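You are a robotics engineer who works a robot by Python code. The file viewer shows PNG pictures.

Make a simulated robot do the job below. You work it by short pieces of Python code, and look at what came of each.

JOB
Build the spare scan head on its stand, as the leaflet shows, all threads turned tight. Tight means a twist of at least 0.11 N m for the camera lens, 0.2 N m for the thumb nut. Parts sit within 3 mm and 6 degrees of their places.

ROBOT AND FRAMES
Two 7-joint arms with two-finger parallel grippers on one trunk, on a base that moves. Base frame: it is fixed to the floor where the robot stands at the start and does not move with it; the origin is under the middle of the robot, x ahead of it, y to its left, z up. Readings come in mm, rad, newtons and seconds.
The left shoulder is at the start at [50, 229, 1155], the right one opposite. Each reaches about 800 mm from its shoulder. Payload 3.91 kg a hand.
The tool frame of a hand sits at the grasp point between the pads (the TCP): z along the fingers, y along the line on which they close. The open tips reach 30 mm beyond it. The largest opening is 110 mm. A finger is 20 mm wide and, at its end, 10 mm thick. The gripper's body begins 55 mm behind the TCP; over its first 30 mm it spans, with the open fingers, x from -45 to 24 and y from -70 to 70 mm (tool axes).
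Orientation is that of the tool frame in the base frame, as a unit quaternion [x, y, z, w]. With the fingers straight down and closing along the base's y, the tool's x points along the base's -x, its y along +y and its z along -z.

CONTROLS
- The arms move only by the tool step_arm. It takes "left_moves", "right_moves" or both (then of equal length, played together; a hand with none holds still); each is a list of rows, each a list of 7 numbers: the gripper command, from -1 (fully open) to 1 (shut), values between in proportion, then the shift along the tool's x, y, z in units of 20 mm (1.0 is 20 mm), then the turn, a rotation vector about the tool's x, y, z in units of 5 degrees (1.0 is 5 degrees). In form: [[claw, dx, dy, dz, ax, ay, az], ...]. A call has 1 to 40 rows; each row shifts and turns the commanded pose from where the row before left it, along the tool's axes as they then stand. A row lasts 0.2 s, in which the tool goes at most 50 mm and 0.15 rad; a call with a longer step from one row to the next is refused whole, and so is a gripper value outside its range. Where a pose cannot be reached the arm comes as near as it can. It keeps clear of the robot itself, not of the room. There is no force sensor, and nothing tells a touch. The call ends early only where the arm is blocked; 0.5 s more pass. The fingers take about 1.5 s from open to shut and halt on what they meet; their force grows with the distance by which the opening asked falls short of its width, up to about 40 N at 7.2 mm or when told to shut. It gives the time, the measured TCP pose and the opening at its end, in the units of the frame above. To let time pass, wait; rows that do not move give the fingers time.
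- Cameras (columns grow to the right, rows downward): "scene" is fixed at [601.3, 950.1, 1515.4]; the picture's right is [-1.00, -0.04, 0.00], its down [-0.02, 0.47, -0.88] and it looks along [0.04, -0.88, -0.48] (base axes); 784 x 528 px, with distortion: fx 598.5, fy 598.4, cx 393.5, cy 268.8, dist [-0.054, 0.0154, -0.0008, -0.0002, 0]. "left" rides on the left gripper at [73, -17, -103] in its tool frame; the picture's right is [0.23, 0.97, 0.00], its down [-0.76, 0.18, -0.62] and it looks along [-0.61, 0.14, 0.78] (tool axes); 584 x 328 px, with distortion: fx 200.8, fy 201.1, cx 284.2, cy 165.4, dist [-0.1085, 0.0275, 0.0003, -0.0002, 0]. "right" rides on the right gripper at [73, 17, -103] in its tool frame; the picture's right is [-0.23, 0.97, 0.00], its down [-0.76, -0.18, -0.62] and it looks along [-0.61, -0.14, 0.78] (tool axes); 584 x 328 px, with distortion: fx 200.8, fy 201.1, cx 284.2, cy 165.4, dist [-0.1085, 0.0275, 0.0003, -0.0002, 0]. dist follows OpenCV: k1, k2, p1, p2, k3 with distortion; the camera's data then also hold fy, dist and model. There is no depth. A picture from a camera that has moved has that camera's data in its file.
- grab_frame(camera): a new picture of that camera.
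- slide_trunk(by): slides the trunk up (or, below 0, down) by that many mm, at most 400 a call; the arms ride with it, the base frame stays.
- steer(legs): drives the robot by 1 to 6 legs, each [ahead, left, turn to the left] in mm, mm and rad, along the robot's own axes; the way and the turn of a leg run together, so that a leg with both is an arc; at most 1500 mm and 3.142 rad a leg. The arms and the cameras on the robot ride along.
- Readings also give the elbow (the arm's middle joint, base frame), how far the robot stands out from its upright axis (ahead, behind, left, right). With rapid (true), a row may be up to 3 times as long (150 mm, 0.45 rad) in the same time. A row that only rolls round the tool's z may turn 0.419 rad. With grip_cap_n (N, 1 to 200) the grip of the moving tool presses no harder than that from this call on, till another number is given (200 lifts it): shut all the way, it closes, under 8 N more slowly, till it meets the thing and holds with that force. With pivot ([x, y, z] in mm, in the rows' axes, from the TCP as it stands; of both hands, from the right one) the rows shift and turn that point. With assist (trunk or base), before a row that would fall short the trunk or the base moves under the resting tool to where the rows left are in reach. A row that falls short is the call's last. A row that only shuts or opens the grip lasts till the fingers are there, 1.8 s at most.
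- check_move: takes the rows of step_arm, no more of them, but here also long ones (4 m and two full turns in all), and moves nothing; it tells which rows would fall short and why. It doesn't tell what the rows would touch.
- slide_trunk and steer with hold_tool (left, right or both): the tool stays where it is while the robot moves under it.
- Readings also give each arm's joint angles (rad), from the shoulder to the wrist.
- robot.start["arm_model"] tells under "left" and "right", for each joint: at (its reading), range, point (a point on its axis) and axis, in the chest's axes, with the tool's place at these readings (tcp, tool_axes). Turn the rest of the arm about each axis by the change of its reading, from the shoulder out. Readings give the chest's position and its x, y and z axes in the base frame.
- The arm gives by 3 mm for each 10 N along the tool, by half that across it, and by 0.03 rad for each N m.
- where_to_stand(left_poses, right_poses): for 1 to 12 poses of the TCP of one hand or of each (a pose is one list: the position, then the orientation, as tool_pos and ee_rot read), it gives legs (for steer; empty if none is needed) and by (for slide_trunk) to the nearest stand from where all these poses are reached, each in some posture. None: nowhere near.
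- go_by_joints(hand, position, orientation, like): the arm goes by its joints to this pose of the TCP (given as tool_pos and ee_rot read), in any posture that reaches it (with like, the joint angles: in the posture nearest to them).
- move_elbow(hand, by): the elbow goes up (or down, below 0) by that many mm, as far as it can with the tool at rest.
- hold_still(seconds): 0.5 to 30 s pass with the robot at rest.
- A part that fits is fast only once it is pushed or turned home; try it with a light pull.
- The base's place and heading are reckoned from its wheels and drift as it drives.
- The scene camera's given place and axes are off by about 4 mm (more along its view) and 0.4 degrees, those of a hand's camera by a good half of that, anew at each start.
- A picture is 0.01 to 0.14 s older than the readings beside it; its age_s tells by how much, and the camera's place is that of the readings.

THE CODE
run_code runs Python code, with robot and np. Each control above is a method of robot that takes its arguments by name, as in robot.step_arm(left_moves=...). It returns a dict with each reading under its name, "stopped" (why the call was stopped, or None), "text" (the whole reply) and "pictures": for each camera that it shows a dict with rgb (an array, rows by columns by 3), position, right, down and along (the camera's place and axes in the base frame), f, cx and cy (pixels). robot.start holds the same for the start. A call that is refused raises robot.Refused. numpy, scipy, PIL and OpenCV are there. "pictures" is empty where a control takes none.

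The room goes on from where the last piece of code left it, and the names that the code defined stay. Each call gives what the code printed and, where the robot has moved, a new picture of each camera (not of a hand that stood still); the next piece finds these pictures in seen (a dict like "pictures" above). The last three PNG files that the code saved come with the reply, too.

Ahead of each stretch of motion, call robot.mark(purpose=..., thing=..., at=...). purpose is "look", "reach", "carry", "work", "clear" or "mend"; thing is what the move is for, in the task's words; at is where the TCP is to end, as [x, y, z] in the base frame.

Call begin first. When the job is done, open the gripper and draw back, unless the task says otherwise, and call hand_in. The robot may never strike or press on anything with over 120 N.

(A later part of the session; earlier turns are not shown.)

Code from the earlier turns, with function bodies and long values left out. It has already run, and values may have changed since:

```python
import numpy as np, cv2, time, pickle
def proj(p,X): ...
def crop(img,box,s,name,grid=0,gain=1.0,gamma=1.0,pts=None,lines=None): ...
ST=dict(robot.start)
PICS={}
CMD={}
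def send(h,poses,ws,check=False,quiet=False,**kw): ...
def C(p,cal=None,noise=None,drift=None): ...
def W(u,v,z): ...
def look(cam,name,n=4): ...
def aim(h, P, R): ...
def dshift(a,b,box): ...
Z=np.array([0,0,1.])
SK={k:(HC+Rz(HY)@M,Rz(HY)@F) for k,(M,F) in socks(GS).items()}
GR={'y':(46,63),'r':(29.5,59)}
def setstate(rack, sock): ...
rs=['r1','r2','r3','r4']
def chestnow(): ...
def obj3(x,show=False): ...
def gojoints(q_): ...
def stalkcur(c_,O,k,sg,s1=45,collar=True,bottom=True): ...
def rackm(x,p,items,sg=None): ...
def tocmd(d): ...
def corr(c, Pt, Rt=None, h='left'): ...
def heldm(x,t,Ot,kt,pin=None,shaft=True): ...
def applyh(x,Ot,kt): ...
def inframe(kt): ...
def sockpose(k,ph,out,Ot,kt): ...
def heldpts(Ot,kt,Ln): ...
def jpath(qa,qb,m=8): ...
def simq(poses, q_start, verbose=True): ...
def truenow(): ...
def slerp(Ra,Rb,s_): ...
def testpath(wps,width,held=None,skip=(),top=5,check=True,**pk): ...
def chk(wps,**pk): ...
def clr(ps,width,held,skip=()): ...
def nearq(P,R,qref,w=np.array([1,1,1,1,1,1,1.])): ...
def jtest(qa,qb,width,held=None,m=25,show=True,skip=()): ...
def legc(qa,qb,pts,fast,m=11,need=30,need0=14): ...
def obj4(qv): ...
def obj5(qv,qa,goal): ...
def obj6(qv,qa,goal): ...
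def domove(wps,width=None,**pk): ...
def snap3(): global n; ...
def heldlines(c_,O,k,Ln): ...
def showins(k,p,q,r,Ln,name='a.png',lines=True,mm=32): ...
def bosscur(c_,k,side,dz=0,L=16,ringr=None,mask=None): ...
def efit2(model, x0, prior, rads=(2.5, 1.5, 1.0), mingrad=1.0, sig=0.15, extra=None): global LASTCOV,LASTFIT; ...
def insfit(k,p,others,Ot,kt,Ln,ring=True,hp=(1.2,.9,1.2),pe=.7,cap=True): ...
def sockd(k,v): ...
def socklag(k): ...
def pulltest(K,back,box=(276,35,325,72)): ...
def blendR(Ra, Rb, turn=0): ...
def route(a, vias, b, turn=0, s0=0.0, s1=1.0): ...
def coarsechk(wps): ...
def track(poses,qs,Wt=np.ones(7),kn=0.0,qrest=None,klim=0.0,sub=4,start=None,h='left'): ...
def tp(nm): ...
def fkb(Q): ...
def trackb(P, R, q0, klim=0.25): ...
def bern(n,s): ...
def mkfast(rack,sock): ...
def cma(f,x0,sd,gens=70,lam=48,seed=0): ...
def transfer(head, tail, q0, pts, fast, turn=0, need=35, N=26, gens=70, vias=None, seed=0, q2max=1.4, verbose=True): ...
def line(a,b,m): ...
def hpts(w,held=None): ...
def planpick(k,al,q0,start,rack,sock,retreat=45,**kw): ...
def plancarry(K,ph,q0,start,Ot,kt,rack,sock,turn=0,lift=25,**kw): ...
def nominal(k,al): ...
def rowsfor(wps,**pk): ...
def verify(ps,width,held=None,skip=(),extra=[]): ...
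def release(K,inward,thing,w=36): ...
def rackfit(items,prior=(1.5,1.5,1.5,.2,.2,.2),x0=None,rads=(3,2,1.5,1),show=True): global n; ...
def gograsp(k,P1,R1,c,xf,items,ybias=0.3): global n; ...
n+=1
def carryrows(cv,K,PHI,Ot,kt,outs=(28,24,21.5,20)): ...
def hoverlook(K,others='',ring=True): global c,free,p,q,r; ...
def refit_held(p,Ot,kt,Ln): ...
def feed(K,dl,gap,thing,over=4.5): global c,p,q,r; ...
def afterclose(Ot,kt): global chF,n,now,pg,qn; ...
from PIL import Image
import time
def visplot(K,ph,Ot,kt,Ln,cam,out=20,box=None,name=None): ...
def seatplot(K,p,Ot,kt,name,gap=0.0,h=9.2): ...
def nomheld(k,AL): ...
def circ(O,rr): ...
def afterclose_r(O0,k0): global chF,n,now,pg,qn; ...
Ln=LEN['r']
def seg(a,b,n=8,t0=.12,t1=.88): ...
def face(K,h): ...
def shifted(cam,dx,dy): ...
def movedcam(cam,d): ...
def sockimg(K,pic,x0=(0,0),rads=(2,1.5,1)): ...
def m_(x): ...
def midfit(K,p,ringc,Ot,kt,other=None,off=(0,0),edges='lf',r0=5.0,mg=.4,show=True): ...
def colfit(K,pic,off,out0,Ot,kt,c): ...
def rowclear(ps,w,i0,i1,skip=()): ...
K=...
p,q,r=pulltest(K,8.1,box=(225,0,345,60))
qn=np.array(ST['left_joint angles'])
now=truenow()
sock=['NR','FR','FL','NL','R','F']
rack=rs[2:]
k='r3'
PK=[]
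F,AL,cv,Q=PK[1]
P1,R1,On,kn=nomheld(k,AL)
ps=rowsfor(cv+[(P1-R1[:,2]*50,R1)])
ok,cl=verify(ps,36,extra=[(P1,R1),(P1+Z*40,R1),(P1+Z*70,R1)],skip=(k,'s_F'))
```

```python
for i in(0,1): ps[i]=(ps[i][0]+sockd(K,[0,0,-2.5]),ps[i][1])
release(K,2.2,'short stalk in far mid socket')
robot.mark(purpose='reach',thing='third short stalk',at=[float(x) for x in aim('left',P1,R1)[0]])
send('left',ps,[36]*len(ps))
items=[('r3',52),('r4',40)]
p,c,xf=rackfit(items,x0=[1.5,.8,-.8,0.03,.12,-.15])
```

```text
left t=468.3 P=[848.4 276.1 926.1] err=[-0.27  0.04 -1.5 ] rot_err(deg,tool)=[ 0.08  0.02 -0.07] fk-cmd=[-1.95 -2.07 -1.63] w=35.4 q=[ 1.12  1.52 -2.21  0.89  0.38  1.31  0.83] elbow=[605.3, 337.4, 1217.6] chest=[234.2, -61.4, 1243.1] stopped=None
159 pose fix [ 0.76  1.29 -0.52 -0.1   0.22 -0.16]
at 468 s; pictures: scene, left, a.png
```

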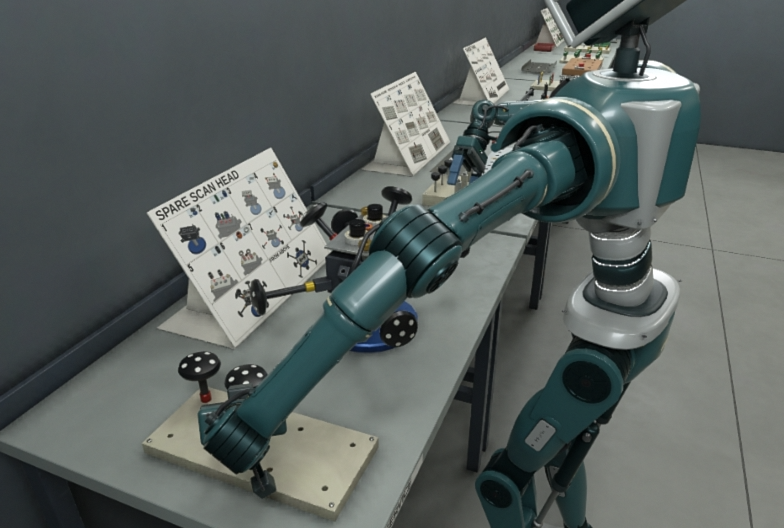

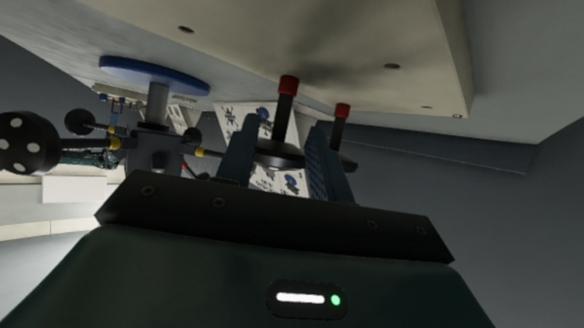

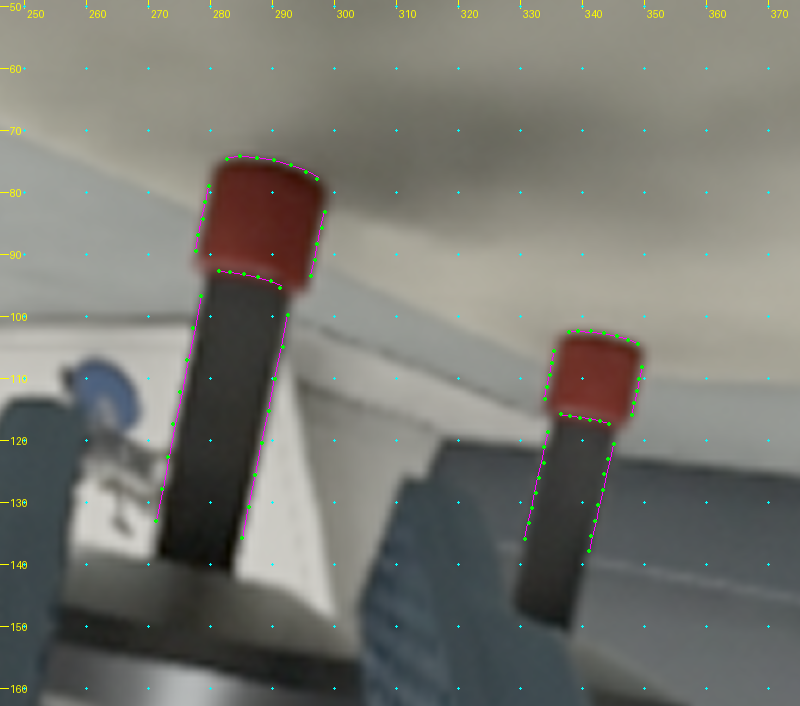

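```python
items=[('r3',24),('r4',45)]
res=gograsp(k,P1-Z*1.4,R1,c,xf,items); print(res)
if res is not None:
    O_,k_=afterclose_r(*res); kt=res[1]; Ot=np.array([res[0][0]-.3,O_[1],res[0][2]]); K='N'; CAND=[]
    for ph in(20,5,-20):
        F2,cvv,Q2=plancarry(K,ph,qn,now,Ot,kt,rs[3:],sock,gens=60,lift=70,vias=[W(670,440,1020),W(610,330,1080),W(578,220,1100)]); CAND.append((F2,ph,cvv))
    cs=C(look('scene','S_tmp',1)); Image.fromarray(np.hstack([visplot('N',ph,Ot,kt,Ln,cs) for ph in(20,5,-20)])).save('b.png')
```

```text
160 pose fix [ 0.86  0.93 -1.4  -0.04  0.18  0.01]
grip point in tool [ 0.66 -0.57 21.44]
left t=470.2 P=[857.1 234.4 904.2] err=[-1.33  0.4   0.71] rot_err(deg,tool)=[-0.1  -0.04 -0.07] fk-cmd=[-1.03 -1.49  0.56] w=12.7 q=[ 1.11  1.47 -2.19  0.95  0.41  1.19  0.81] elbow=[615.0, 325.8, 1209.1] chest=[234.5, -61.5, 1243.1] stopped=None
(array([27.52,  0.61, 36.93]), array([-0.87, -0.  , -0.5 ]))
in hand [ 0.39 -0.3   0.18  0.    8.23] [27.91  0.3  37.11] [-86.62  -0.28 -49.97]
cost 1031 L 438.0 rot 174.0 twist 136 joint path 3.4 least margins [1.12 0.87 0.39 0.33 1.56 0.27 1.6 ] q2 max 1.69 arm cl 89.0 {'mg': 3, 'err': 94}
   end q [ 1.8   0.86 -1.87  2.17 -1.3   1.7   1.31] elbow [ 606.  394. 1286.] path [[719, 518, 973], [667, 436, 1022], [626, 358, 1076], [598, 285, 1110], [582, 218, 1114], [572, 164, 1091]]
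cost 939 L 419.0 rot 142.0 twist 121 joint path 3.1 least margins [1.31 0.83 0.39 0.29 1.54 0.31 1.54] q2 max 1.74 arm cl 89.0 {'err': 94, 'cl': 1}
   end q [ 1.61  1.05 -1.63  2.2  -1.33  1.66  1.36] elbow [ 575.  438. 1248.] path [[719, 518, 973], [684, 453, 1006], [643, 388, 1044], [603, 319, 1074], [574, 246, 1089], [567, 174, 1088]]
cost 932 L 411.0 rot 123.0 twist 100 joint path 2.9 least margins [1.4  0.76 0.39 0.21 1.59 0.45 1.55] q2 max 1.81 arm cl 89.0 {'mg': 35, 'err': 94}
   end q [ 1.51  1.34 -1.55  2.27 -1.27  1.36  1.37] elbow [ 506.  494. 1238.] path [[719, 518, 973], [677, 447, 1009], [631, 378, 1046], [593, 312, 1074], [572, 247, 1087], [568, 181, 1086]]
at 470 s; pictures: scene, left, a.png, b.png
```

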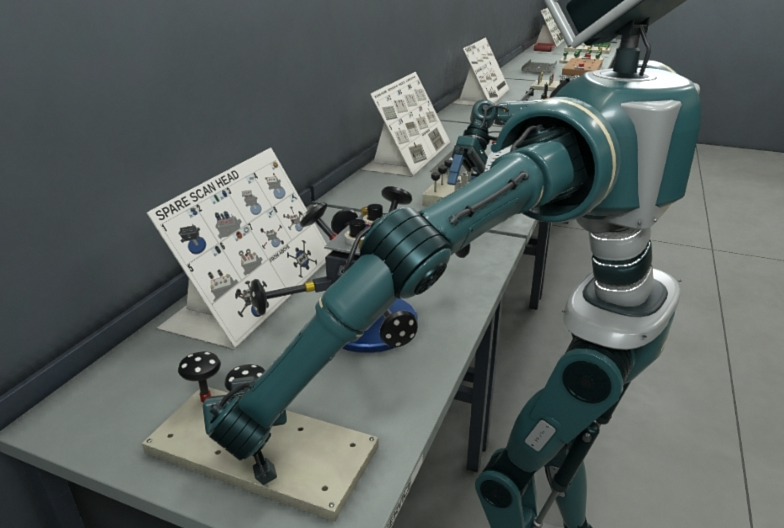

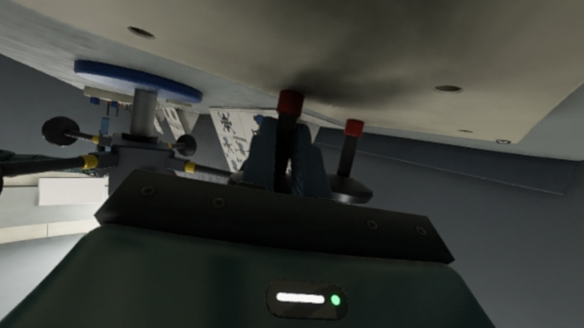

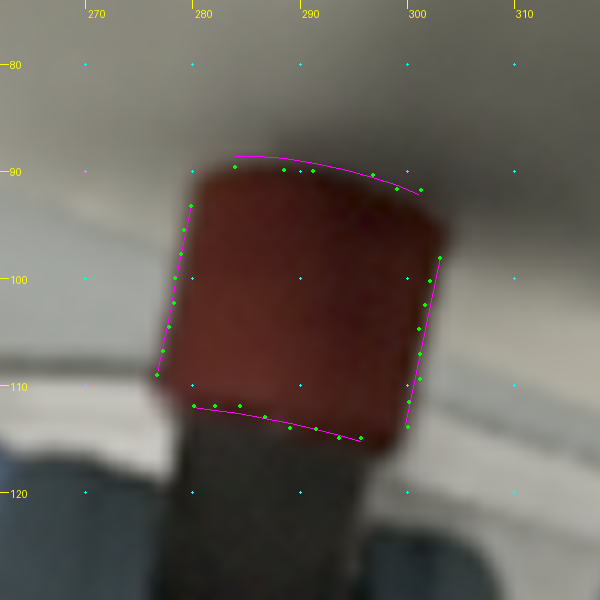

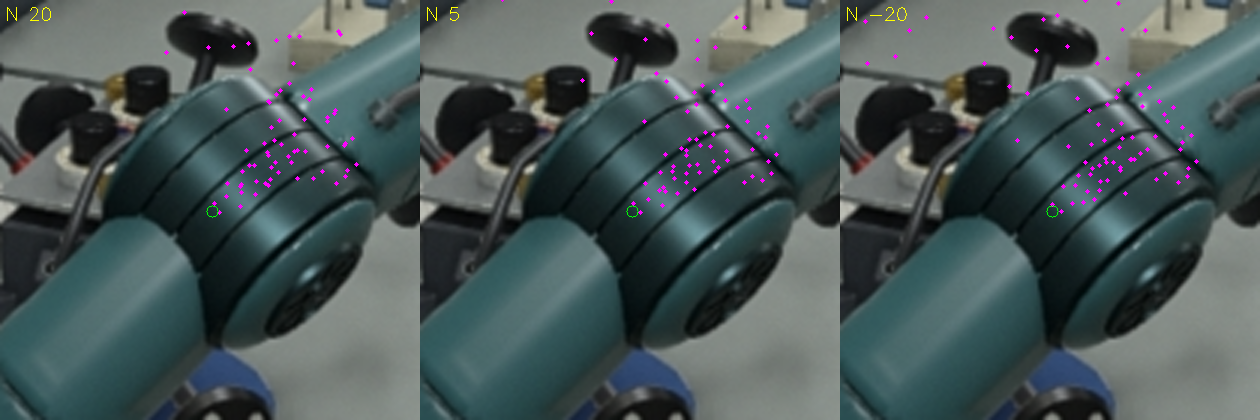

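```python
def raydist(X,cam,M):
    d=M-cam['position']; d/=np.linalg.norm(d); v=X-cam['position']; return np.linalg.norm(v-d*(v@d))
print(proj(cs,SK['N'][0][None]))
for e in([606,394,1286],[575,438,1248],[506,494,1238]): print(e,round(raydist(W(*e),cs,SK['N'][0])),proj(cs,W(*e)[None]))
for i in(0,1):
    setstate(rs[3:],sock); held=heldpts(Ot,kt,Ln); ps=carryrows(CAND[i][2],K,CAND[i][1],Ot,kt); ok,cl=verify(ps,13,held,skip=('boss','rack','table')); print(ok,cl,len(ps))
```

```text
[[396.9  252.42]]
[606, 394, 1286] 165 [[339.   144.79]]
[575, 438, 1248] 109 [[346.12 185.08]]
[506, 494, 1238] 49 [[377.46 215.96]]
clear [('head', (17.6, 32, 'held')), ('mod1', (19.7, 32, 'held')), ('r4', (24.3, 1, 'held')), ('studs', (43.3, 16, 'held'))]
arm (87, 'rack', 0) largest joint step 0.13 q at end [ 1.81  0.87 -1.83  2.22 -1.26  1.72  1.36]
32 rows: every row is in reach
True 17.6 32
clear [('head', (17.5, 28, 'held')), ('mod1', (19.5, 28, 'held')), ('r4', (24.3, 1, 'held')), ('lens1', (38.2, 18, 'body'))]
arm (87, 'rack', 0) largest joint step 0.2 q at end [ 1.61  1.06 -1.58  2.25 -1.29  1.69  1.41]
28 rows: every row is in reach
True 17.5 28
at 470 s; pictures: scene
```

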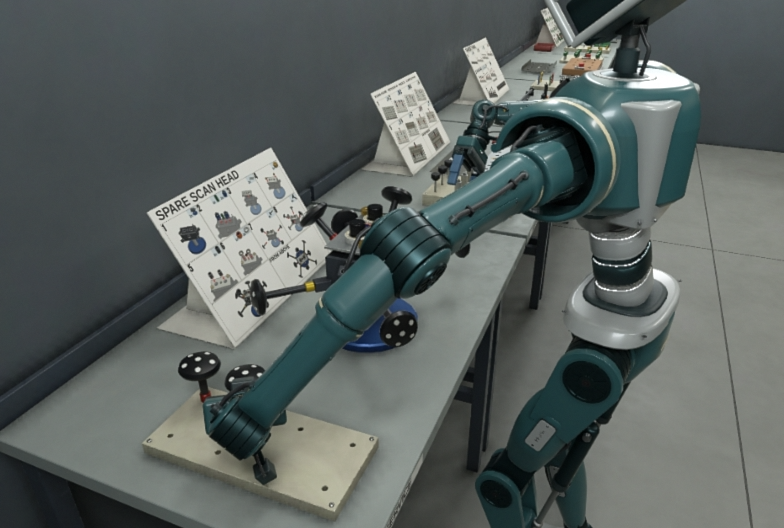

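```python
PHI=5; print(rowclear([aim('left',*sockpose(K,PHI,o,Ot,kt)) for o in(5,0)],36,0,2,('boss',)))
robot.mark(purpose='carry',thing='short stalk to near mid socket',at=[float(x) for x in ps[-1][0]])
send('left',ps,[0]*len(ps)); hoverlook(K)
```

```text
[(0, ('mod1', (27.9, 1, 'finger'))), (1, ('mod1', (23.7, 1, 'finger')))]
left t=476.0 P=[ 605.8  -51.5 1069.6] err=[ 1.25  0.35 -0.79] rot_err(deg,tool)=[-0.05 -0.33 -0.1 ] fk-cmd=[-0.68 -0.18 -0.23] w=12.7 q=[ 1.53  1.06 -1.49  2.25 -1.3   1.73  1.42] elbow=[698.0, 213.5, 1239.3] chest=[233.8, -60.9, 1242.6] stopped=None
162 by the readings [-0.71 -0.84  3.66] err [-0.17 -0.19 -0.53]
at 476 s; pictures: scene, left, a.png
```

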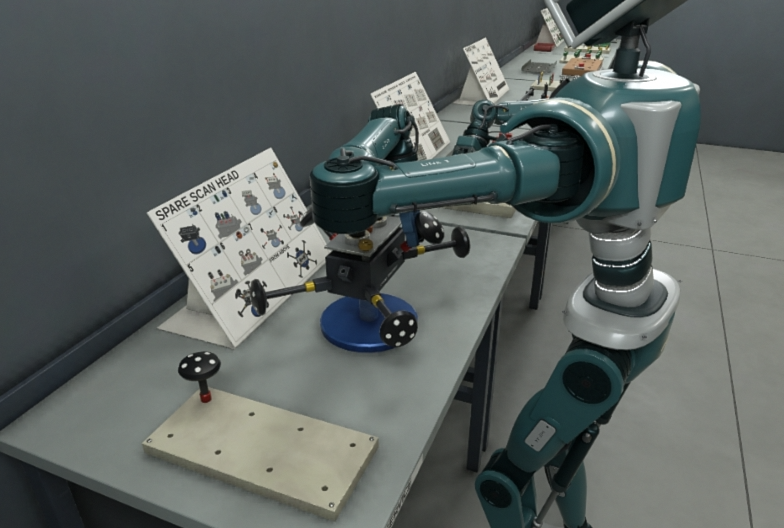

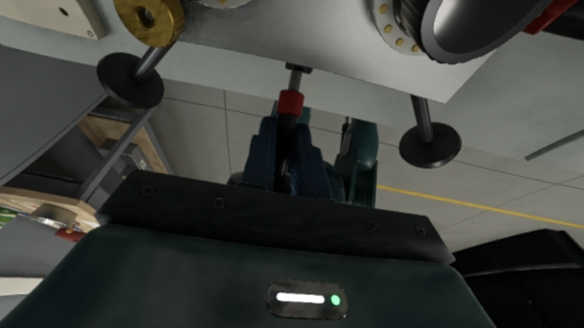

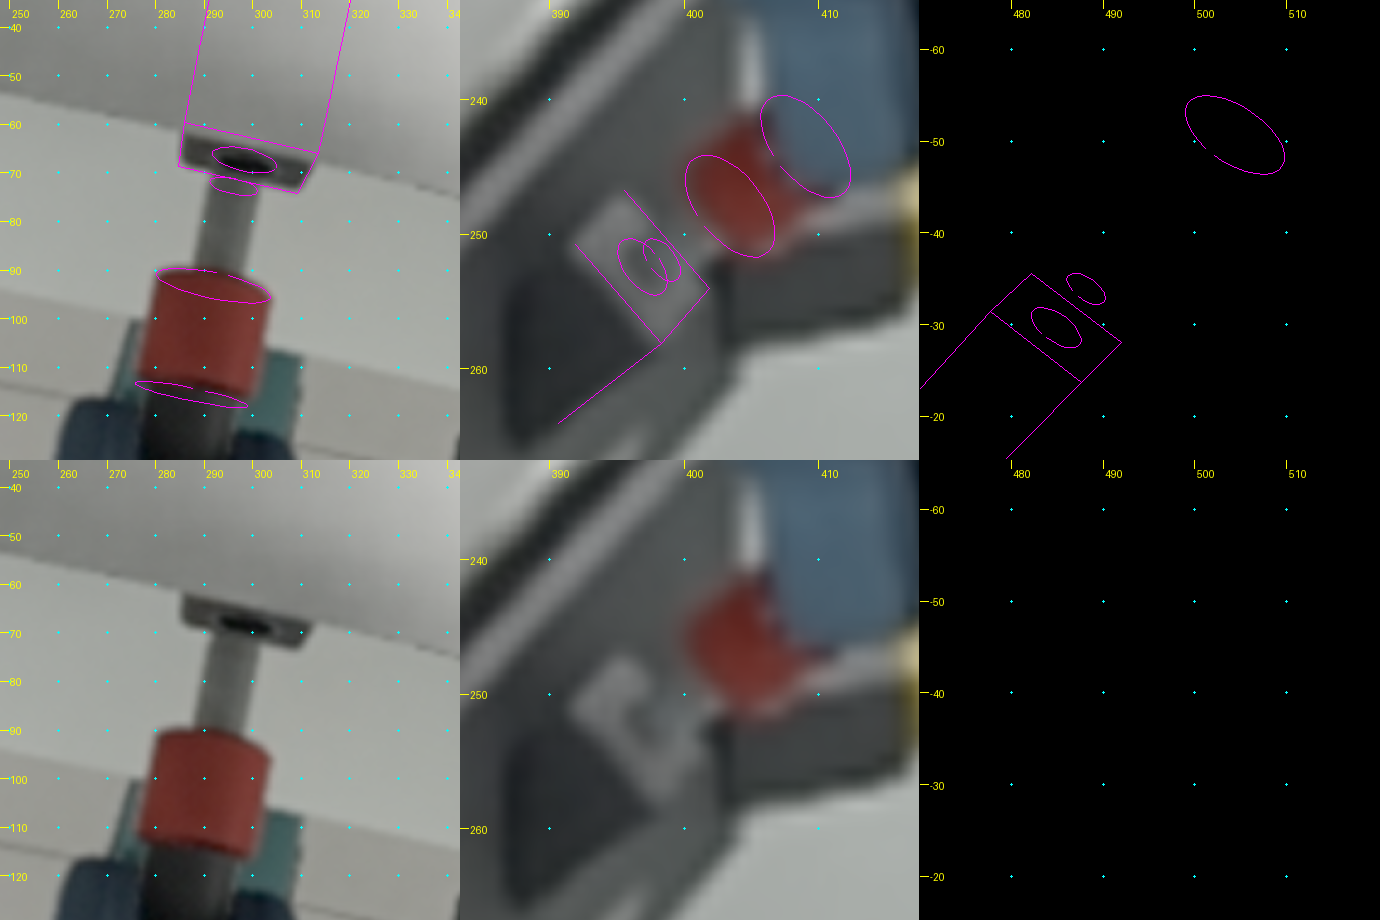

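```python
Ot0,kt0=Ot.copy(),kt.copy()
Ot,kt=refit_held(p,Ot0,kt0,Ln); print(Ot,kt*100)
M,Fr=SK[K]
xs=sockimg('N',PICS['S156'],(0,0),rads=(1.2,1,.8)); print('N socket offset in scene',xs)
crop(p['rgb'],(280,56,320,80),22,'c.png',gamma=.6,grid=2)
tip=midfit(K,p,np.array([298.5,67.5]),Ot,kt,q,tuple(xs[:2]),edges='lr',r0=5.2)
tip=midfit(K,p,np.array([298.5,67.5]),Ot,kt,None,edges='lr',r0=5.2,show=False)
print('scene ray',Fr.T@((M-cs['position'])/np.linalg.norm(M-cs['position'])))
```

```text
in hand [-0.21  0.09 -0.03  0.    8.62  3.75]
[27.01  0.39 36.9 ] [-86.62  -0.14 -49.97]
N socket offset in scene [-0.14 -0.01  9.57  3.57]
start [-0.15  0.01 -0.05] fit [-0.06  0.28  0.48  9.41  5.12  0.17 -0.11  8.8 ] tip [-0.72 -0.64  4.33] axis deg [0.3  0.33]
start [-0.15  0.01 -0.05] fit [-0.03 -0.29  0.15  9.33  5.19  0.    0.    8.4 ] tip [-0.69 -1.22  3.99] axis deg [0.3  0.33]
scene ray [ 0.83 -0.09 -0.55]
at 476 s; pictures: c.png, a.png, b.png
```

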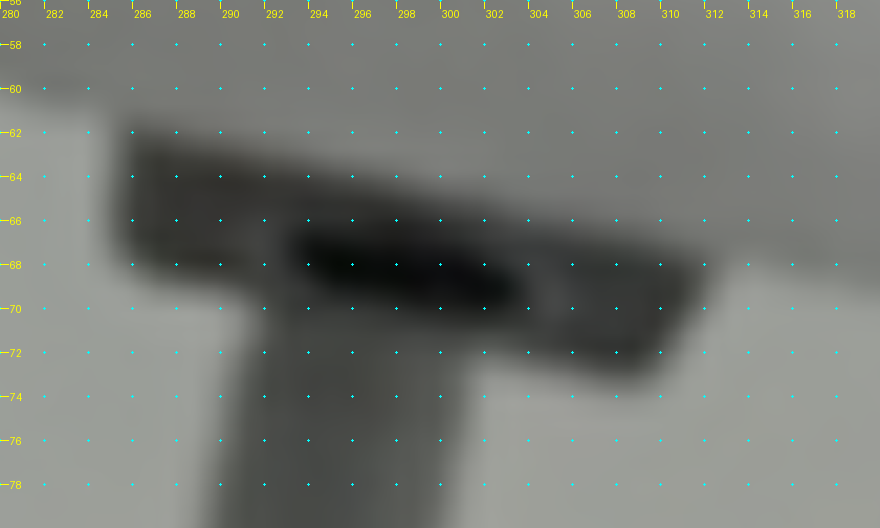

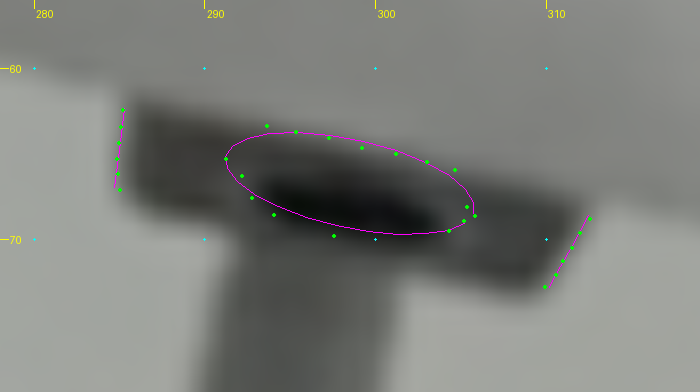

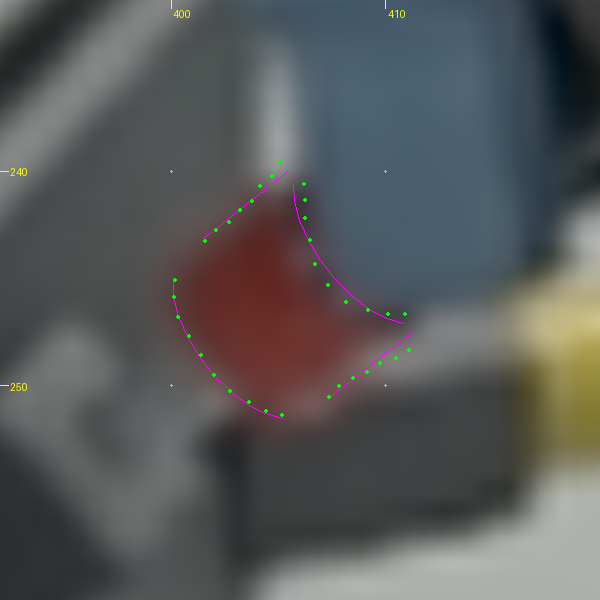

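```python
ok=feed(K,[0.65,0.6],3.4,'short stalk into near mid socket',over=4.2); print(ok)
```

```text
lag at 3 mm [ 0.7  -0.6   0.67]
lag [-0.54 -0.26  5.08]
163 shoulder [-0.05 -0.57  1.8 ]
True
at 479 s; pictures: scene, left, a.png
```

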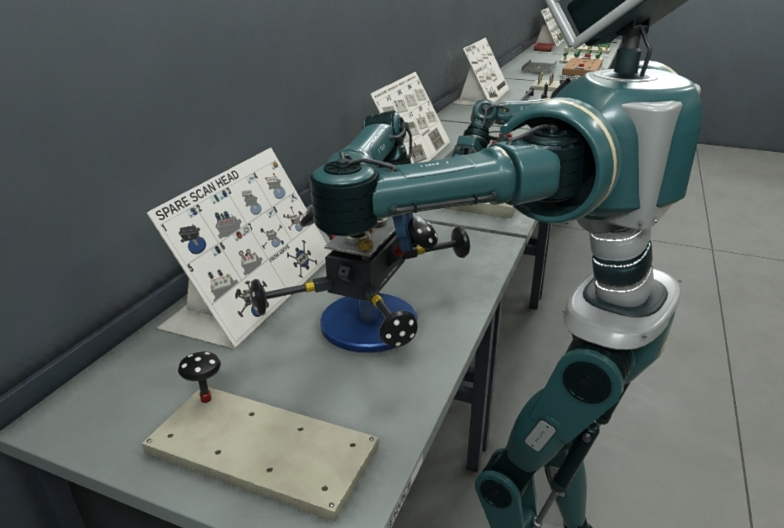

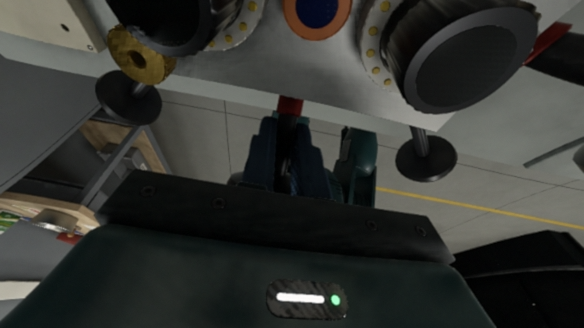

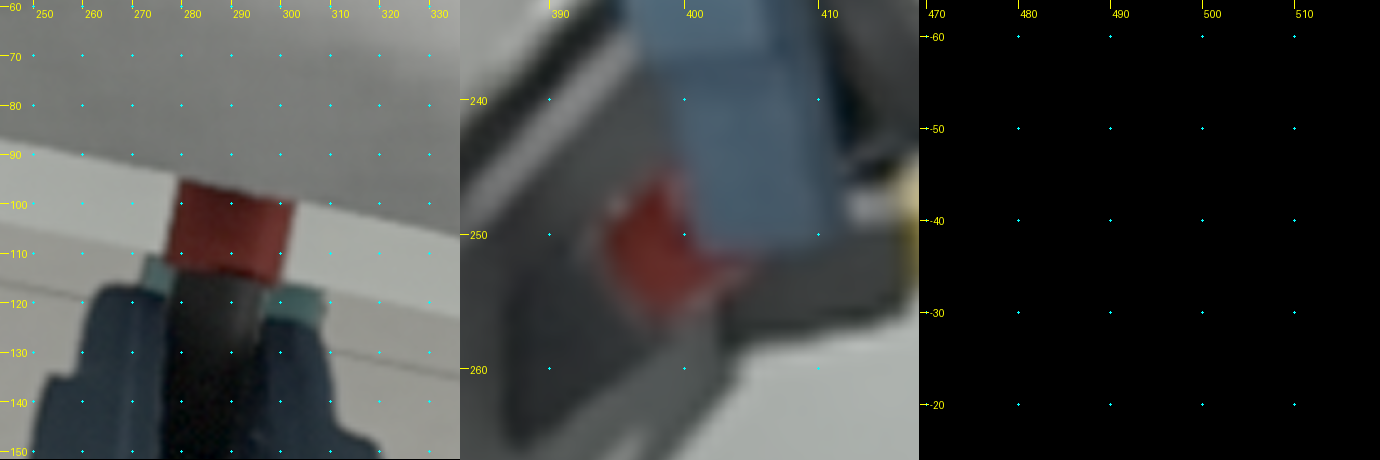

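```python
p,q,r=pulltest(K,7.3,box=(240,0,360,60))
qn=np.array(ST['left_joint angles']); chF=chestnow(); now=truenow()
sock=['NR','FR','FL','NL','R','F','N']; rack=rs[3:]; k='r4'; PK=[]
for AL_ in(125,145,165):
    t0=time.time(); F,cvv,Q=planpick(k,AL_,qn,now,rack,sock,retreat=55,gens=70,vias=[W(610,260,1160),W(680,410,1100),W(740,510,1010)]); PK.append((F,AL_,cvv,Q)); print(AL_,round(F),round(time.time()-t0))
```

```text
164 lag [-0.62  0.47 -2.65] shoulder [-0.01 -0.75  2.18] boss moved px (array([ 0.42, -0.92], dtype=float32), 0.9972)
cost 1728 L 539.0 rot 152.0 twist -121 joint path 3.9 least margins [ 1.33  0.87  0.68 -0.09  1.53  0.2   1.6 ] q2 max 1.7 arm cl 89.0 {'mg': 643, 'err': 3}
   end q [ 0.86  1.07 -1.86  0.23  0.34  1.45  1.05] elbow [ 529.  460. 1135.] path [[610, 155, 1113], [648, 257, 1139], [680, 362, 1102], [698, 461, 1043], [713, 536, 984], [761, 564, 940]]
125 1728 13
cost 1039 L 505.0 rot 160.0 twist -144 joint path 3.3 least margins [1.33 0.74 0.38 0.37 1.53 0.2  1.6 ] q2 max 1.83 arm cl 84.0 {'mg': 59}
   end q [ 1.21  1.41 -2.19  1.01  0.59  0.82  0.91] elbow [ 479.  511. 1208.] path [[610, 155, 1113], [641, 242, 1135], [665, 336, 1103], [683, 431, 1049], [704, 510, 991], [748, 546, 941]]
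145 1039 13
cost 3189 L 711.0 rot 275.0 twist -168 joint path 6.2 least margins [0.08 0.08 0.   0.28 0.33 0.15 0.68] q2 max 2.48 arm cl 89.0 {'mg': 1029, 'err': 29, 'cl': 16, 'q2': 362}
   end q [ 2.89  2.42 -2.57  1.36 -1.63  0.74  2.2 ] elbow [ 361.  447. 1021.] path [[610, 155, 1113], [683, 331, 1171], [652, 486, 1131], [609, 570, 1071], [619, 574, 1019], [719, 531, 953]]
165 3189 13
at 480 s; pictures: scene
```

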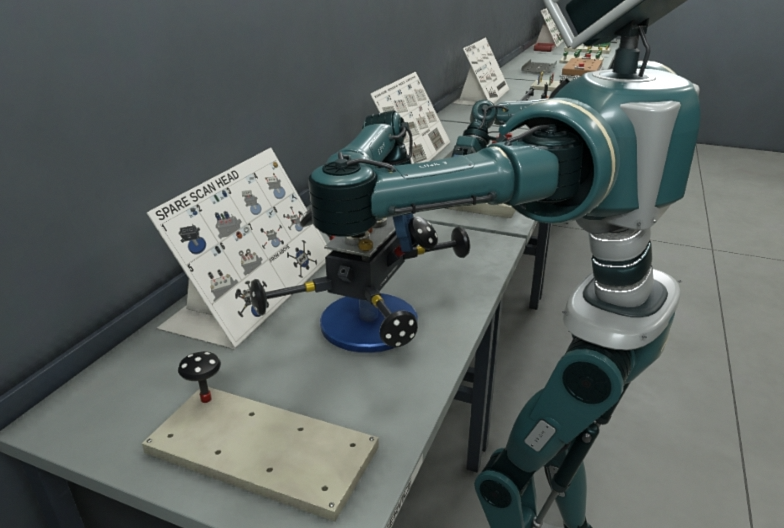

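```python
print('collar in hand',dshift('L163','L164',(272,104,304,122)),'plate edge',dshift('L163','L164',(330,92,450,135)),'scene collar',dshift('S163','S164',(390,246,402,260)),'scene stalk head',dshift('S163','S164',(412,222,440,250)))
F,AL,cv,Q=PK[1]; P1,R1,On,kn=nomheld(k,AL)
setstate(rack,sock); ps=rowsfor(cv+[(P1-R1[:,2]*50,R1)]); ok,cl=verify(ps,36,extra=[(P1,R1),(P1+Z*40,R1),(P1+Z*70,R1)],skip=(k,'s_N')); print(ok,cl,len(ps))
print(rowclear(ps,36,0,len(ps)))
for ph in(15,-15):
    t0=time.time(); F2,cvv,Q2=plancarry('L',ph,Q[-1],(P1,R1),On,kn,[],sock,gens=50,lift=70,vias=[W(780,480,1020),W(730,420,1080),W(690,360,1110)]); print(ph,round(F2),round(time.time()-t0))
```

```text
collar in hand (array([ 0.04, -0.08], dtype=float32), 0.9996) plate edge (array([ 0.5 , -0.61], dtype=float32), 0.9939) scene collar (array([ 0.35, -0.39], dtype=float32), 0.9568) scene stalk head (array([ 0.18, -0.02], dtype=float32), 0.9972)
clear [('rack', (9.1, 25, 'camera')), ('mod1', (28.2, 1, 'tip')), ('boss', (28.5, 1, 'tip')), ('table', (29.5, 25, 'camera'))]
arm (79, 'rack', 24) largest joint step 0.26 q at end [ 1.28  1.56 -2.18  1.1   0.45  0.84  0.97]
24 rows: every row is in reach
True 9.1 24
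[(0, ('s_N', (2.9, 1, 'tip'))), (1, ('s_N', (8.8, 1, 'tip'))), (2, ('s_N', (15.6, 1, 'tip'))), (3, ('s_N', (23.3, 1, 'tip'))), (4, ('s_N', (31.6, 1, 'tip'))), (5, ('s_N', (39.9, 1, 'tip'))), (6, ('lens1', (40.2, 1, 'tip'))), (7, ('lens1', (37.0, 1, 'tip'))), (8, ('lens1', (35.9, 1, 'tip'))), (9, ('lens1', (36.9, 1, 'tip'))), (10, ('lens1', (42.9, 1, 'tip'))), (11, ('studs', (52.4, 1, 'tip'))), (12, ('studs', (66.4, 1, 'tip'))), (13, ('studs', (82.6, 1, 'tip'))), (14, ('boss', (97.1, 1, 'tip'))), (15, ('s_FL', (102.7, 1, 'tip'))), (16, ('s_FL', (102.0, 1, 'tip'))), (17, ('r4', (108.8, 1, 'tip'))), (18, ('r4', (82.0, 1, 'tip'))), (19, ('r4', (59.9, 1, 'tip'))), (20, ('r4', (43.9, 1, 'tip'))), (21, ('r4', (27.3, 1, 'tip'))), (22, ('r4', (12.2, 1, 'tip'))), (23, ('r4', (7.2, 1, 'tip')))]
cost 794 L 269.0 rot 118.0 twist -105 joint path 4.3 least margins [1.3  0.75 0.39 0.27 1.55 0.28 0.42] q2 max 1.81 arm cl 85.0 {'err': 77}
   end q [ 1.61  1.39 -1.63  2.32  1.25 -1.68  2.58] elbow [ 495.  505. 1244.] path [[805, 515, 973], [793, 495, 980], [775, 462, 996], [748, 421, 1021], [714, 376, 1050], [679, 323, 1080]]
15 794 14
cost 957 L 271.0 rot 162.0 twist -132 joint path 5.4 least margins [0.72 0.49 0.29 0.38 1.11 0.22 0.3 ] q2 max 2.07 arm cl 85.0 {'mg': 30, 'err': 77}
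   end q [ 2.07  1.15 -2.2   1.95  1.75 -1.67  2.71] elbow [ 542.  467. 1300.] path [[805, 515, 973], [784, 497, 992], [770, 466, 1021], [752, 431, 1042], [725, 389, 1055], [690, 327, 1077]]
-15 957 14
at 480 s; pictures: scene
```

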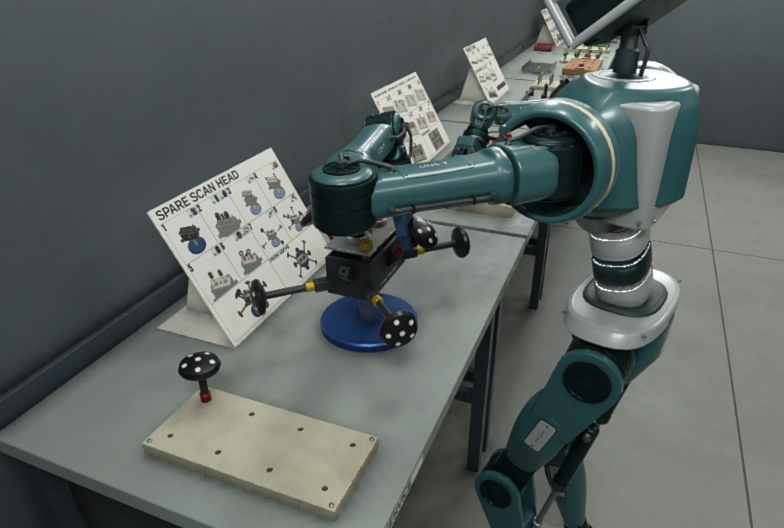

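```python
def relmotion(a,b,K,boxes):
    pa,pb=PICS[a],PICS[b]; ca=C(pa); M,Fr=SK[K]; from scipy.spatial.transform import Rotation as Ro
    rows=[];obs=[]
    for box,depth in boxes:
        d,cc=dshift(a,b,box); u=np.array([(box[0]+box[2])/2,(box[1]+box[3])/2])
        print('   ',box,depth,np.round(d,2),round(float(cc),4))
    ra=np.array(pa['R']); rb=np.array(pb['R']); print('   reading: shift',Fr.T@(np.array(pb['P'])-np.array(pa['P'])),'rot deg',np.degrees(Fr.T@Ro.from_matrix(rb@ra.T).as_rotvec()))
print('N'); relmotion('L163','L164','N',[((105,25,178,88),'nut'),((282,2,355,45),'cap'),((360,15,400,90),'ring'),((92,70,165,128),'NL head'),((392,135,460,185),'NR head'),((380,180,500,215),'floor line'),((70,120,170,190),'far')])
print('F'); relmotion('L157','L158','F',[((118,45,178,90),'nut'),((228,2,298,35),'cap'),((140,85,200,132),'FR head'),((432,138,522,198),'FL head'),((335,120,400,170),'leaflet'),((185,140,235,182),'leaflet')])
print('R'); relmotion('L151','L152','R',[((302,52,372,120),'nut'),((168,85,226,137),'NR head'),((395,130,470,187),'FR head'),((475,40,580,140),'leaflet'),((350,158,398,190),'hinge')])
print('NL'); relmotion('L145','L146','NL',[((275,5,328,60),'boss'),((378,14,430,58),'NR head'),((165,10,260,70),'disc'),((340,60,385,112),'floor')])
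print('FL'); relmotion('L138','L139','FL',[((282,15,322,60),'boss'),((225,10,270,80),'disc'),((140,110,210,175),'leaflet')])
```

```text
N
    (105, 25, 178, 88) nut [ 0.03 -0.71] 0.9813
    (282, 2, 355, 45) cap [ 0.47 -0.95] 0.9983
    (360, 15, 400, 90) ring [ 0.55 -0.85] 0.9963
    (92, 70, 165, 128) NL head [-0.09 -0.29] 0.9953
    (392, 135, 460, 185) NR head [ 0.2  -0.13] 0.9994
    (380, 180, 500, 215) floor line [ 0.04 -0.05] 0.9983
    (70, 120, 170, 190) far [-0.04 -0.02] 0.999
   reading: shift [ 0.   -0.15  0.29] rot deg [-0.22  0.08  0.1 ]
F
    (118, 45, 178, 90) nut [ 0.18 -0.38] 0.996
    (228, 2, 298, 35) cap [ 0.22 -0.59] 0.9961
    (140, 85, 200, 132) FR head [-0.06 -0.05] 0.9995
    (432, 138, 522, 198) FL head [-0.17 -0.22] 0.9994
    (335, 120, 400, 170) leaflet [-0.1  -0.01] 0.9996
    (185, 140, 235, 182) leaflet [-0.07  0.01] 0.9994
   reading: shift [0.03 0.07 0.21] rot deg [ 0.23 -0.09  0.05]
R
    (302, 52, 372, 120) nut [ 0.04 -0.2 ] 0.9953
    (168, 85, 226, 137) NR head [-0.01  0.03] 0.9994
    (395, 130, 470, 187) FR head [-0.03  0.09] 0.9995
    (475, 40, 580, 140) leaflet [-0.15  0.14] 0.9996
    (350, 158, 398, 190) hinge [-0.07  0.17] 0.9965
   reading: shift [ 0.03 -0.07  0.07] rot deg [ 0.08  0.04 -0.07]
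NL
    (275, 5, 328, 60) boss [-0.02 -0.  ] 0.9996
    (378, 14, 430, 58) NR head [-0.03  0.01] 0.9994
    (165, 10, 260, 70) disc [0.05 0.03] 0.9996
    (340, 60, 385, 112) floor [ 0.03 -0.02] 0.9919
   reading: shift [0. 0. 0.] rot deg [0.04 0.09 0.13]
FL
    (282, 15, 322, 60) boss [-0.03  0.13] 0.9988
    (225, 10, 270, 80) disc [-0.08  0.06] 0.9989
    (140, 110, 210, 175) leaflet [-0.02  0.15] 0.9993
   reading: shift [0. 0. 0.] rot deg [0. 0. 0.]
at 480 s; pictures: none, as the robot has not moved
```

```python
robot.mark(purpose='work',thing='short stalk in near mid socket',at=[float(x) for x in CMD['left'][0]+sockd(K,[0,0,1])])
b2=CMD['left']; send('left',[(b2[0]+sockd(K,[0,0,1.0]),b2[1])]*2,[0,0],quiet=True)
p,q,r=snap3(); c=C(p); print(n,'lag',socklag(K),'shoulder',SK[K][1].T@(c['P']+c['R']@Ot-SK[K][0]))
relmotion('L164',f'L{n}','N',[((282,2,355,45),'cap'),((360,15,400,90),'ring'),((272,104,304,122),'collar'),((70,120,170,190),'far')])
```

```text
165 lag [-0.66  0.19 -3.64] shoulder [-0.05 -0.75  2.13]
    (282, 2, 355, 45) cap [ 0.07 -0.03] 0.9995
    (360, 15, 400, 90) ring [0.02 0.01] 0.9975
    (272, 104, 304, 122) collar [0.   0.01] 0.9997
    (70, 120, 170, 190) far [-0.05  0.01] 0.9979
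   reading: shift [-0.09 -0.02  0.02] rot deg [ 0.13 -0.06  0.07]
at 480 s; pictures: scene
```

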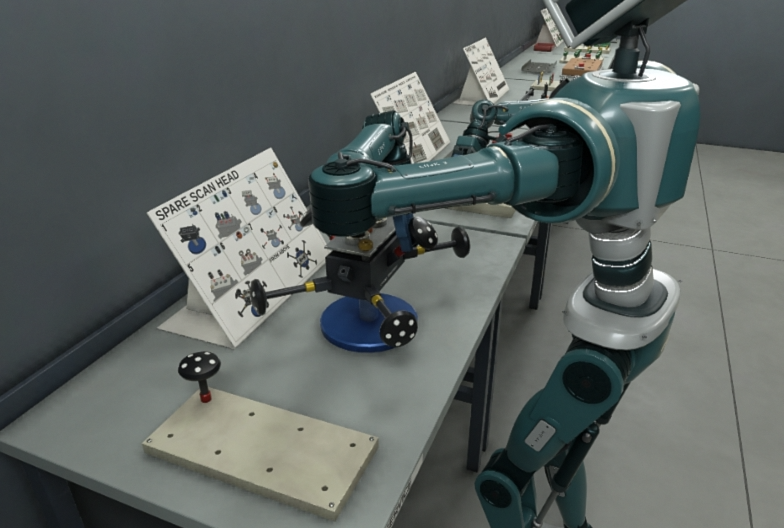

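```python
GR['r']=(30.7,59); P1,R1,On,kn=nomheld(k,AL)
setstate(rack,sock); ps=rowsfor(cv+[(P1-R1[:,2]*50,R1)])
for i in(0,1): ps[i]=(ps[i][0]+sockd(K,[0,0,-2.0]),ps[i][1])
ok,cl=verify(ps,36,extra=[(P1,R1),(P1+Z*40,R1),(P1+Z*70,R1)],skip=(k,'s_N')); print(ok,cl,len(ps)); print(rowclear(ps,36,0,5))
if ok and cl>10:
    release(K,3.4,'short stalk in near mid socket')
    robot.mark(purpose='reach',thing='fourth short stalk',at=[float(x) for x in aim('left',P1,R1)[0]])
    send('left',ps,[36]*len(ps))
    items=[('r4',52)]
    p,c,xf=rackfit(items,x0=[.8,.6,-.8,0.,.18,-.1])
```

```text
clear [('rack', (11.8, 25, 'camera')), ('mod1', (26.9, 1, 'tip')), ('boss', (28.7, 1, 'tip')), ('table', (32.2, 25, 'camera'))]
arm (82, 'rack', 24) largest joint step 0.26 q at end [ 1.29  1.57 -2.16  1.11  0.4   0.82  1.  ]
24 rows: every row is in reach
True 11.8 24
[(0, ('s_N', (4.2, 1, 'tip'))), (1, ('s_N', (8.9, 1, 'tip'))), (2, ('s_N', (15.7, 1, 'tip'))), (3, ('s_N', (23.4, 1, 'tip'))), (4, ('s_N', (31.7, 1, 'tip')))]
left t=486.1 P=[915.1 233.4 929. ] err=[ 1.62 -1.63  0.62] rot_err(deg,tool)=[ 0.13  0.11 -0.2 ] fk-cmd=[ 1.5  -2.09  1.55] w=35.6 q=[ 1.18  1.56 -2.05  1.1   0.39  0.83  1.02] elbow=[600.1, 345.4, 1223.7] chest=[235.6, -61.6, 1242.7] stopped=None
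166 pose fix [-0.07  0.35 -0.33 -0.01  0.23 -0.12]
at 486 s; pictures: scene, left, a.png
```

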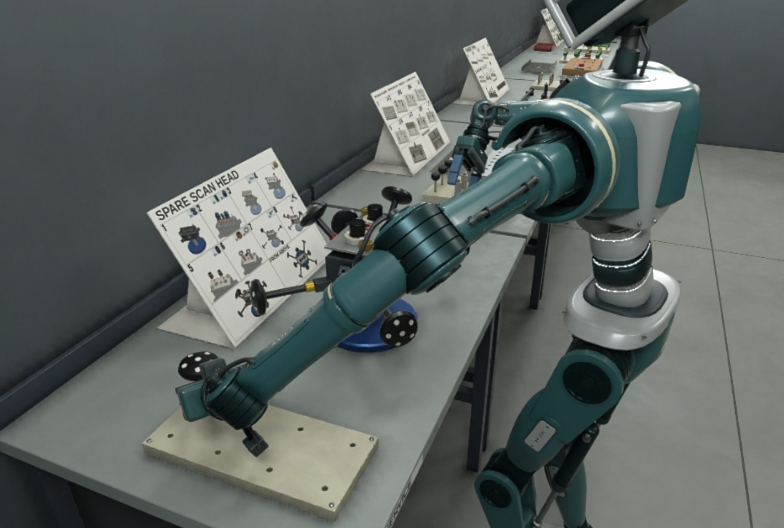

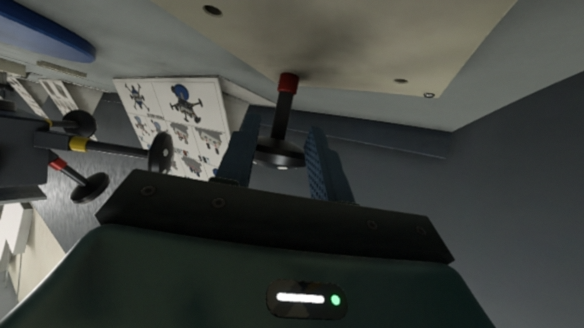

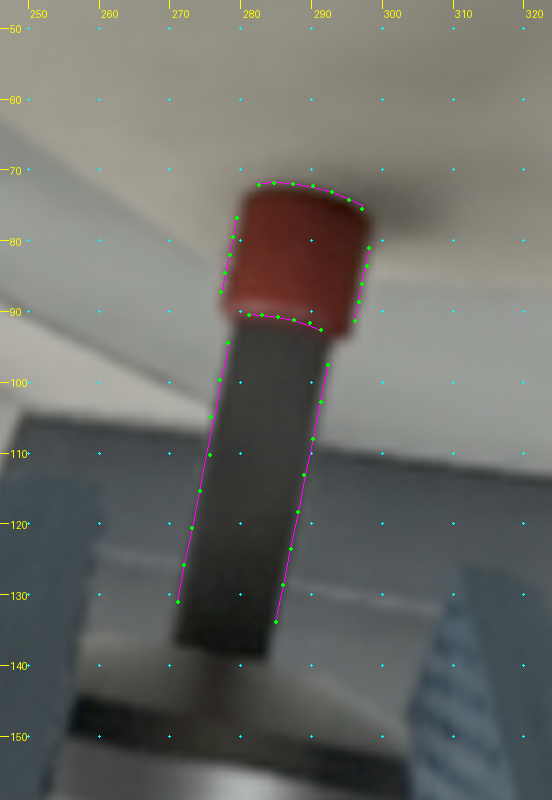

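```python
crop(p['rgb'],(35,140,115,205),11,'b.png',gamma=.6)
items=[('r4',26)]
res=gograsp(k,P1+R1[:,2]*1.0,R1,c,xf,items); print(res)
if res is not None:
    O_,k_=afterclose_r(*res); kt=res[1]; Ot=np.array([res[0][0]-.3,O_[1],res[0][2]]); K='L'; CAND=[]
    for ph in(15,30):
        F2,cvv,Q2=plancarry(K,ph,qn,now,Ot,kt,[],sock,gens=70,lift=60,vias=[W(790,490,985),W(750,425,1020),W(705,365,1060)]); CAND.append((F2,ph,cvv))
    cs=C(look('scene','S_tmp',1)); Image.fromarray(np.hstack([visplot('L',ph,Ot,kt,Ln,cs) for ph in(15,30,45)])).save('c.png')
```

```text
167 pose fix [-0.27 -0.12 -0.52  0.01  0.24 -0.12]
grip point in tool [-0.63 -0.14 20.79]
left t=488.2 P=[938.5 199.8 902.4] err=[2.12 0.37 0.16] rot_err(deg,tool)=[ 0.11 -0.03 -0.13] fk-cmd=[ 1.93 -0.27  0.43] w=12.6 q=[ 1.16  1.4  -2.1   0.99  0.53  0.81  0.96] elbow=[627.5, 312.1, 1209.6] chest=[235.9, -60.2, 1244.0] stopped=None
(array([25.64,  0.68, 36.68]), array([-0.86, -0.01, -0.52]))
in hand [ 0.86 -0.56  0.24  0.    8.34] [26.49  0.12 36.92] [-85.56  -0.4  -51.76]
cost 718 L 272.0 rot 119.0 twist -106 joint path 4.1 least margins [1.25 0.75 0.46 0.28 1.54 0.31 0.43] q2 max 1.81 arm cl 88.0 {'err': 25}
   end q [ 1.66  1.4  -1.7   2.31  1.26 -1.65  2.57] elbow [ 491.  505. 1248.] path [[804, 514, 962], [789, 488, 974], [770, 454, 991], [744, 415, 1015], [712, 370, 1045], [678, 321, 1078]]
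cost 979 L 274.0 rot 105.0 twist -95 joint path 3.9 least margins [1.31 0.77 0.46 0.13 1.73 0.48 0.53] q2 max 1.8 arm cl 88.0 {'mg': 278, 'err': 25}
   end q [ 1.59  1.52 -1.68  2.46  1.02 -1.51  2.47] elbow [ 455.  521. 1242.] path [[804, 514, 962], [793, 496, 971], [776, 469, 985], [759, 436, 1006], [735, 393, 1034], [684, 328, 1074]]
at 488 s; pictures: scene, left, b.png, a.png, c.png
```

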